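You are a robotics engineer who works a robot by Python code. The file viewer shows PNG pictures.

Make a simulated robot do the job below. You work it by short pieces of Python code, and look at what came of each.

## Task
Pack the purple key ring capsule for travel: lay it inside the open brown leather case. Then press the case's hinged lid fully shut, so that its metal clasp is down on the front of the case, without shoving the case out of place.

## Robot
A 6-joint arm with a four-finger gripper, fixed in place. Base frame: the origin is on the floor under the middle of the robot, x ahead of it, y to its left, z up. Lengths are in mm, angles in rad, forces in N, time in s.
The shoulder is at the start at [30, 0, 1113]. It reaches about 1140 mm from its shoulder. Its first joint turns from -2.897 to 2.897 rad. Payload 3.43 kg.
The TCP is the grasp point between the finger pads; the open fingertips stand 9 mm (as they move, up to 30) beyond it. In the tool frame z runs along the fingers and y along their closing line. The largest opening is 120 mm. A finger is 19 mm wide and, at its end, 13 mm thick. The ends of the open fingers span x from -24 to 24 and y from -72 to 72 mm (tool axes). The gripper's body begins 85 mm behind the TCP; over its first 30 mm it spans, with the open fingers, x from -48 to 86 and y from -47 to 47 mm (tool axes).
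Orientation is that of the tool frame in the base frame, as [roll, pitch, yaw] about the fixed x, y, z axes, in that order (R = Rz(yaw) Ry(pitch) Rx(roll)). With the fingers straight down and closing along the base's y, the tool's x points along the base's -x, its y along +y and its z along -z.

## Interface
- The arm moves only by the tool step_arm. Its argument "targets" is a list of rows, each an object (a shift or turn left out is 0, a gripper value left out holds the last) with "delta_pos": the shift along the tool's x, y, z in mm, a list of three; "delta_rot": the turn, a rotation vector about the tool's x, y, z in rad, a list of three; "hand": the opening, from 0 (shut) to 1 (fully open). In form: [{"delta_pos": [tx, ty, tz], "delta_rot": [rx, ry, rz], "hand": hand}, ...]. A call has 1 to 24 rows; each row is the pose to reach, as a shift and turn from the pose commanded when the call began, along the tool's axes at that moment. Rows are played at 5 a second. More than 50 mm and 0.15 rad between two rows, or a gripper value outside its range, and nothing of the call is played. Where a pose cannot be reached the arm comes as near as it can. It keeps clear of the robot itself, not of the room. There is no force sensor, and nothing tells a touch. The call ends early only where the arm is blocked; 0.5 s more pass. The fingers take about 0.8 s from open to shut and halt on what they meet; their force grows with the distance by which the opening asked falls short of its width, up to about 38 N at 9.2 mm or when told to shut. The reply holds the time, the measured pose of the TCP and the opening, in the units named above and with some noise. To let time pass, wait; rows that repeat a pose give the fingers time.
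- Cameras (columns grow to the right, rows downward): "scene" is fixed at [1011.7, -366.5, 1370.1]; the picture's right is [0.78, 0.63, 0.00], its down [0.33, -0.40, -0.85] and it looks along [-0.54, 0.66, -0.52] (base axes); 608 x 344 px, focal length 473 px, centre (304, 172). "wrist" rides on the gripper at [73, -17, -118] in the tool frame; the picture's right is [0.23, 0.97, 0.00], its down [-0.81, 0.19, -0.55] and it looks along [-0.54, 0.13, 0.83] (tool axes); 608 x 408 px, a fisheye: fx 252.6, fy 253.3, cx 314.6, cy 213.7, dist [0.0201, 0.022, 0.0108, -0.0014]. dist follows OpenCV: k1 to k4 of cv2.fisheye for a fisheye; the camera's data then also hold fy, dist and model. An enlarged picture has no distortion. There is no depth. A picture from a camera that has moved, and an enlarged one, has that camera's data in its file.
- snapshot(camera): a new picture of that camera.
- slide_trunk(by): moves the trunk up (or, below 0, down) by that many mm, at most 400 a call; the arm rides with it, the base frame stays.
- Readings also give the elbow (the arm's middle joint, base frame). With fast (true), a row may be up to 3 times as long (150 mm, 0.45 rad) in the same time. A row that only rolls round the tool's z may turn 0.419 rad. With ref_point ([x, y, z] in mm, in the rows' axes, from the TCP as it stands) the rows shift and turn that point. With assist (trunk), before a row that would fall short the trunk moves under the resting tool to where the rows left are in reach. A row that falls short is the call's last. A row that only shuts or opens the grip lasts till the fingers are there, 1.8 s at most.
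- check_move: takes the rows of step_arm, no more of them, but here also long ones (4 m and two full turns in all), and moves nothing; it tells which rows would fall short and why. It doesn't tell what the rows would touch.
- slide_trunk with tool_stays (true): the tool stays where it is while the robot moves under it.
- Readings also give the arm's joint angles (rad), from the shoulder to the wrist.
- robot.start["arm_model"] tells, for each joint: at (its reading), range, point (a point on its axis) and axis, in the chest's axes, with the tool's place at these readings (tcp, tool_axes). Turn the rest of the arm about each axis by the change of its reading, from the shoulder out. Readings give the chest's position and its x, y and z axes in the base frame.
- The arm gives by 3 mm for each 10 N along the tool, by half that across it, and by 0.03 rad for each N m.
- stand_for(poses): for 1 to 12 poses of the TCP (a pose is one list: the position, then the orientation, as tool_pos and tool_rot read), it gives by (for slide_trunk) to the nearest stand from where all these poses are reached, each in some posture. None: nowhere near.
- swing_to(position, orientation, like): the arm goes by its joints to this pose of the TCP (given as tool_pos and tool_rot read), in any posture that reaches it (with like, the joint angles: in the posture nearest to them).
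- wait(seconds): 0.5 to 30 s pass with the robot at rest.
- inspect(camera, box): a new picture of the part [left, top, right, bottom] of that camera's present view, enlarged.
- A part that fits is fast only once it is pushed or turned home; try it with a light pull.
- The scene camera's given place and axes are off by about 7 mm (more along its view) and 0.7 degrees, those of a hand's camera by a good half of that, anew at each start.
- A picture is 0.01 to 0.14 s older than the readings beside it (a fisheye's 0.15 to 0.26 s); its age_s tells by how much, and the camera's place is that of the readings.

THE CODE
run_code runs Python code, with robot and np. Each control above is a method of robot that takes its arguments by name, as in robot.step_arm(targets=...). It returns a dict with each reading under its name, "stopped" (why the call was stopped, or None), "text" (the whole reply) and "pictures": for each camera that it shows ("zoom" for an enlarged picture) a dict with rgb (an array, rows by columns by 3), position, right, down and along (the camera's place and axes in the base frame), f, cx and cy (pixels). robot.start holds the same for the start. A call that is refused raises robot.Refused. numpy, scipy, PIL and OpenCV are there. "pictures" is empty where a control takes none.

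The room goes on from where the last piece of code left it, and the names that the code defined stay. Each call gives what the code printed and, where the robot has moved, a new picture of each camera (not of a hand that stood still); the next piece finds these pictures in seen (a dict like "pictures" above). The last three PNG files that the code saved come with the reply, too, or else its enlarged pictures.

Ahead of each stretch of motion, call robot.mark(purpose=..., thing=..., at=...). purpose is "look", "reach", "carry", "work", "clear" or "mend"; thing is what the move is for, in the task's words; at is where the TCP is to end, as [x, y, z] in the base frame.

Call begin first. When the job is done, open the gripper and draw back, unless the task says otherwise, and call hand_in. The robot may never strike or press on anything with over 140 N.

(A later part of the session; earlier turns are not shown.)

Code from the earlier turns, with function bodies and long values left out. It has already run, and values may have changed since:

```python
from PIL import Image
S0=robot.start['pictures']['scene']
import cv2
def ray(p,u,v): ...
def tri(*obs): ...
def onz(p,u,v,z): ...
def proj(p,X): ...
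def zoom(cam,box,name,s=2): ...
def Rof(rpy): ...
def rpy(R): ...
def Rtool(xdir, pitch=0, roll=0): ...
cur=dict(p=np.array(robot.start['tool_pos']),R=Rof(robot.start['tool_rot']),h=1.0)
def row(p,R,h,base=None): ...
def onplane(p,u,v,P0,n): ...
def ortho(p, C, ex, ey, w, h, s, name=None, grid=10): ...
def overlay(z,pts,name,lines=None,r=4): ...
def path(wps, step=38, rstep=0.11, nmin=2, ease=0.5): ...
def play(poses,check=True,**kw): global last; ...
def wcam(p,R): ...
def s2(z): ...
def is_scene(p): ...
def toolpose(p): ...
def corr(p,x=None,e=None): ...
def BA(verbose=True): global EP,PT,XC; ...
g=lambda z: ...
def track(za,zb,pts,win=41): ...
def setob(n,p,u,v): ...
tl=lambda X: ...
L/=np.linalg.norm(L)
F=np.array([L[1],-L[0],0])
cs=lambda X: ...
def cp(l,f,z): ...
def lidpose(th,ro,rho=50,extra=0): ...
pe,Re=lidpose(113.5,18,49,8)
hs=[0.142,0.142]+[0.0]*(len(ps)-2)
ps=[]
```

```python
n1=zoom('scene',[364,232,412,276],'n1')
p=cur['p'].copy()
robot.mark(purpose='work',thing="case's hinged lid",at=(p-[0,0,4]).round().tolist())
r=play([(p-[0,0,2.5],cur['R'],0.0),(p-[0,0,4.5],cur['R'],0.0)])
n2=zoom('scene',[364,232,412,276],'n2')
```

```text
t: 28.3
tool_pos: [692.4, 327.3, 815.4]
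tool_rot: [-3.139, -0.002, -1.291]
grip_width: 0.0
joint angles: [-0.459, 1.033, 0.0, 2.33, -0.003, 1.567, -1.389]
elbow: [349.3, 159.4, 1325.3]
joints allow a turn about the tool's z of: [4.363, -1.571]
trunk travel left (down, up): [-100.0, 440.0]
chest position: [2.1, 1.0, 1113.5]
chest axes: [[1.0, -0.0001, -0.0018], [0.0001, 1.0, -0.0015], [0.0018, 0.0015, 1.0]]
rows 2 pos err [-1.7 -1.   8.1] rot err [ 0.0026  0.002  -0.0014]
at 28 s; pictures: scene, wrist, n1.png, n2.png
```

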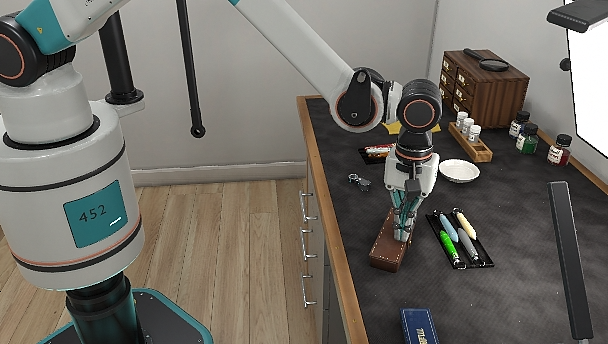

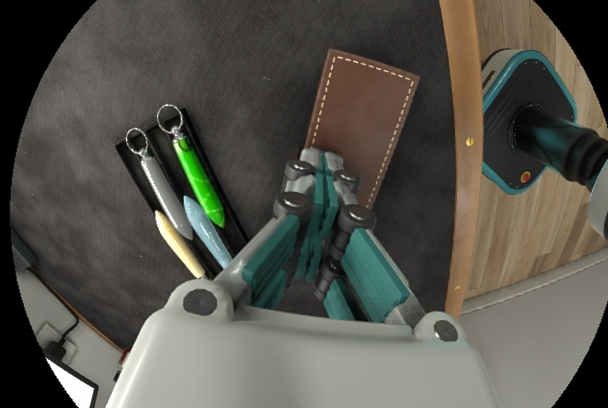

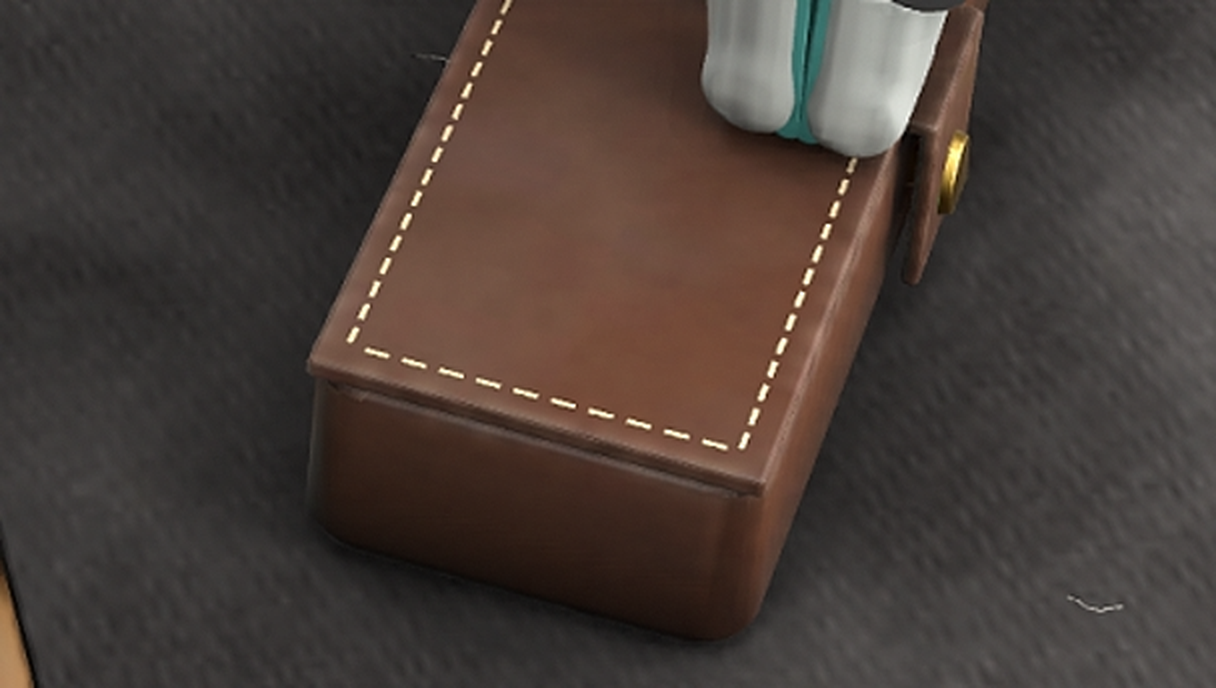

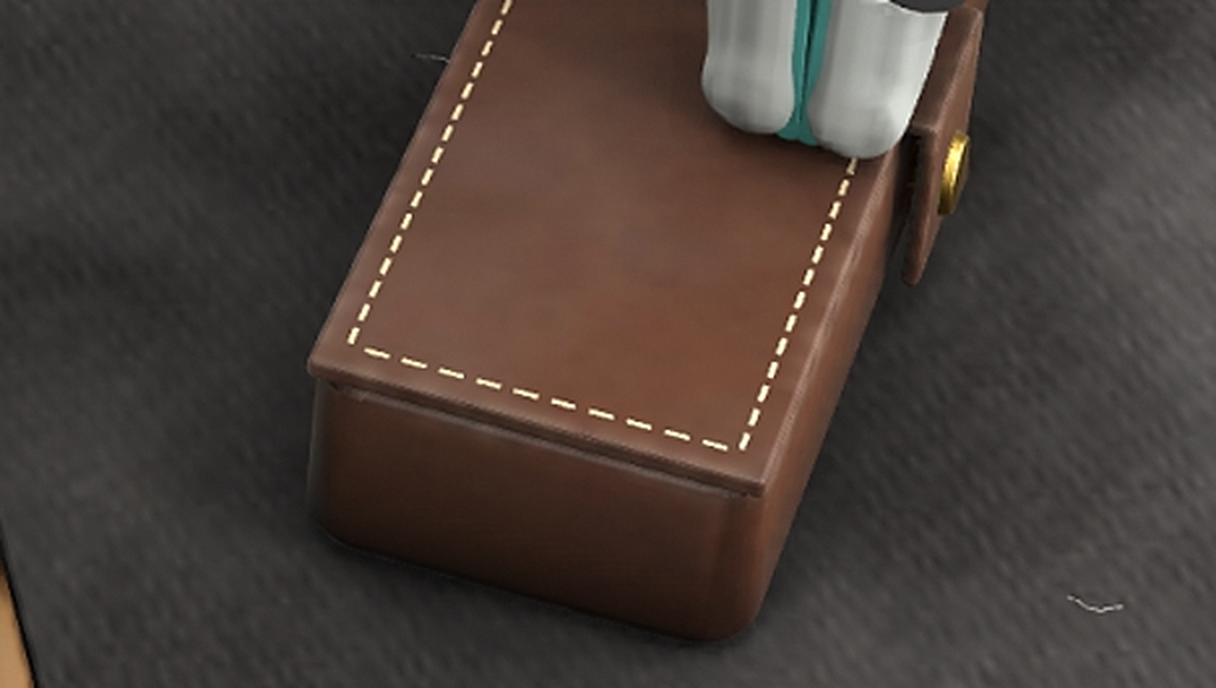

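```python
p=cur['p'].copy();R=cur['R']
end=p+[0,0,105]-F*55-L*20
robot.mark(purpose='clear',thing='brown leather case',at=end.round().tolist())
ps=path([(p+[0,0,35],R,0.0),(end,R,1.0)],step=28,ease=0.6)
ps=[(q[0],q[1],(0.0 if q[0][2]<835 else 1.0)) for q in ps]
r=play(ps)
q1=zoom('scene',[360,205,425,275],'q1');q2=zoom('scene',[330,130,570,344],'q2')
s=robot.snapshot(camera='scene')['pictures']['scene']
d=np.abs(cv2.GaussianBlur(s['rgb'],(3,3),0).astype(int)-cv2.GaussianBlur(S0['rgb'],(3,3),0).astype(int)).max(2)
Image.fromarray(np.clip(d*3,0,255).astype(np.uint8)).resize((1216,688)).save('diff.png')
```

```text
t: 30.0
tool_pos: [645.9, 292.7, 913.6]
tool_rot: [-3.137, -0.001, -1.291]
grip_width: 120.3
joint angles: [-0.445, 0.766, 0.0, 2.292, -0.003, 1.564, -1.405]
elbow: [289.9, 124.7, 1415.4]
joints allow a turn about the tool's z of: [4.363, -1.571]
trunk travel left (down, up): [-100.0, 440.0]
chest position: [3.5, 2.4, 1113.1]
chest axes: [[1.0, 0.0, -0.0033], [0.0, 1.0, -0.0019], [0.0033, 0.0019, 1.0]]
rows 6 pos err [-0.8 -1.3  1.3] rot err [ 0.0046  0.001  -0.0014]
at 30 s; pictures: scene, wrist, q1.png, q2.png, diff.png
```

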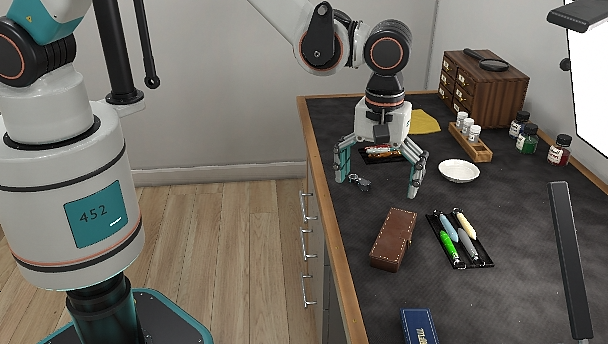

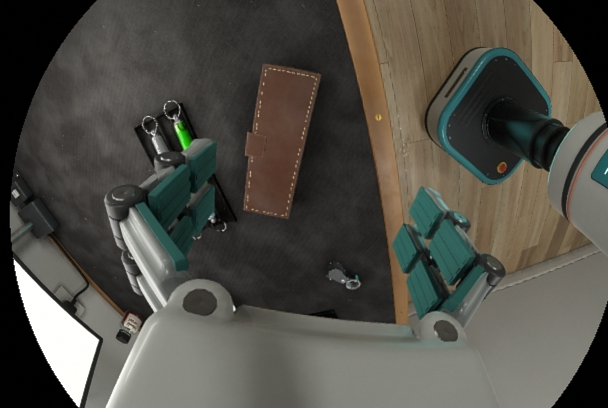

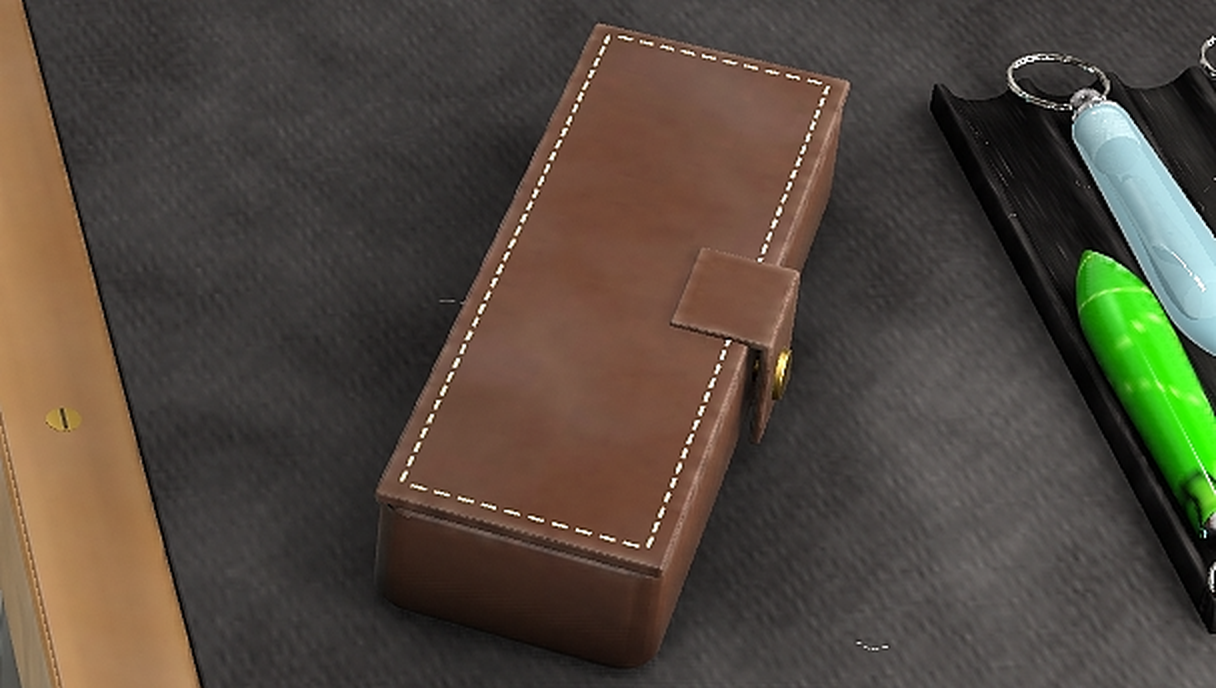

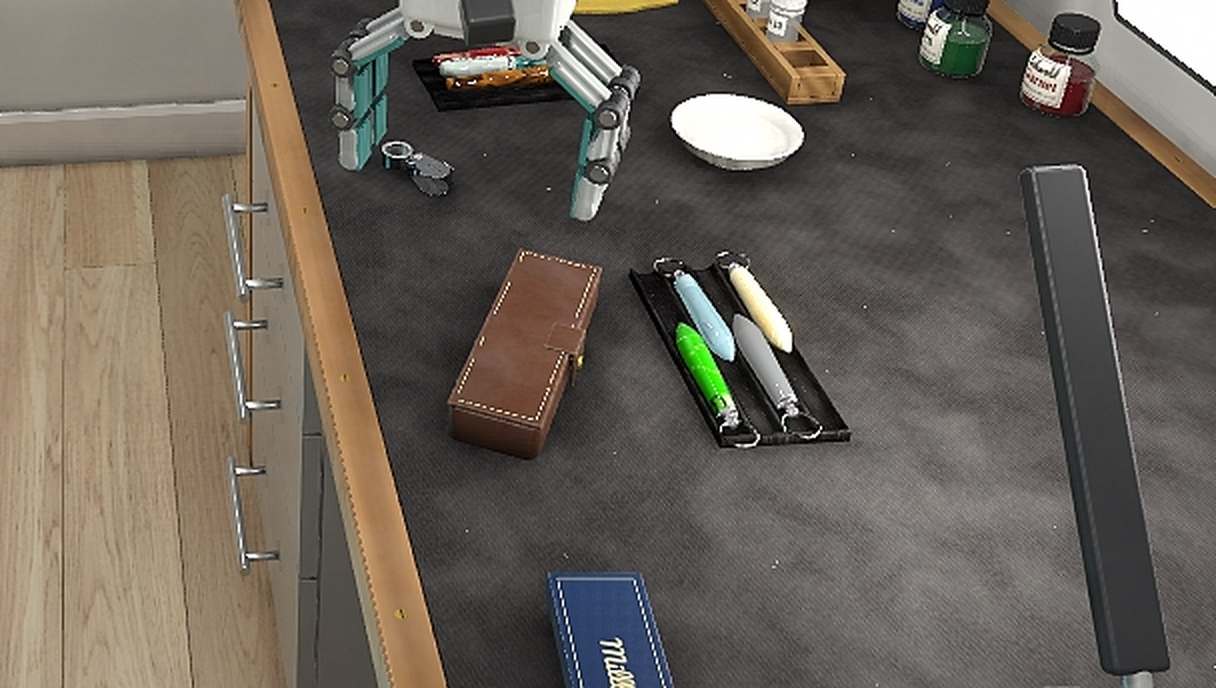

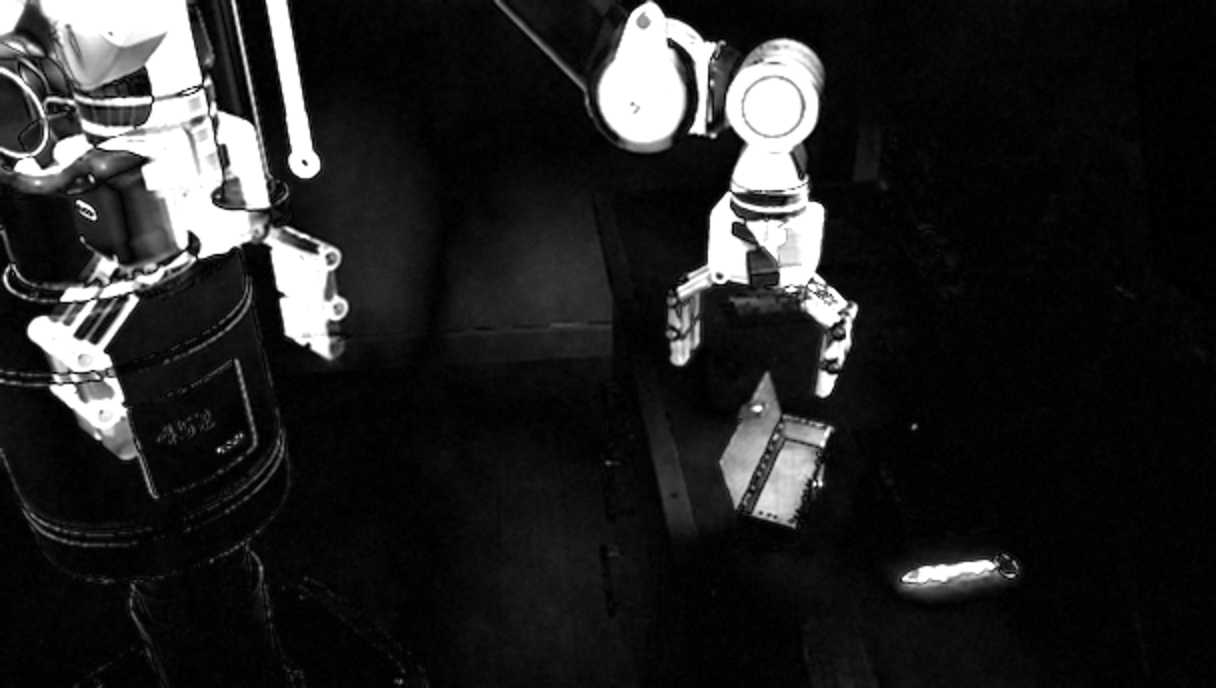

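Request:
hand_in()

```text
Handed in.
```

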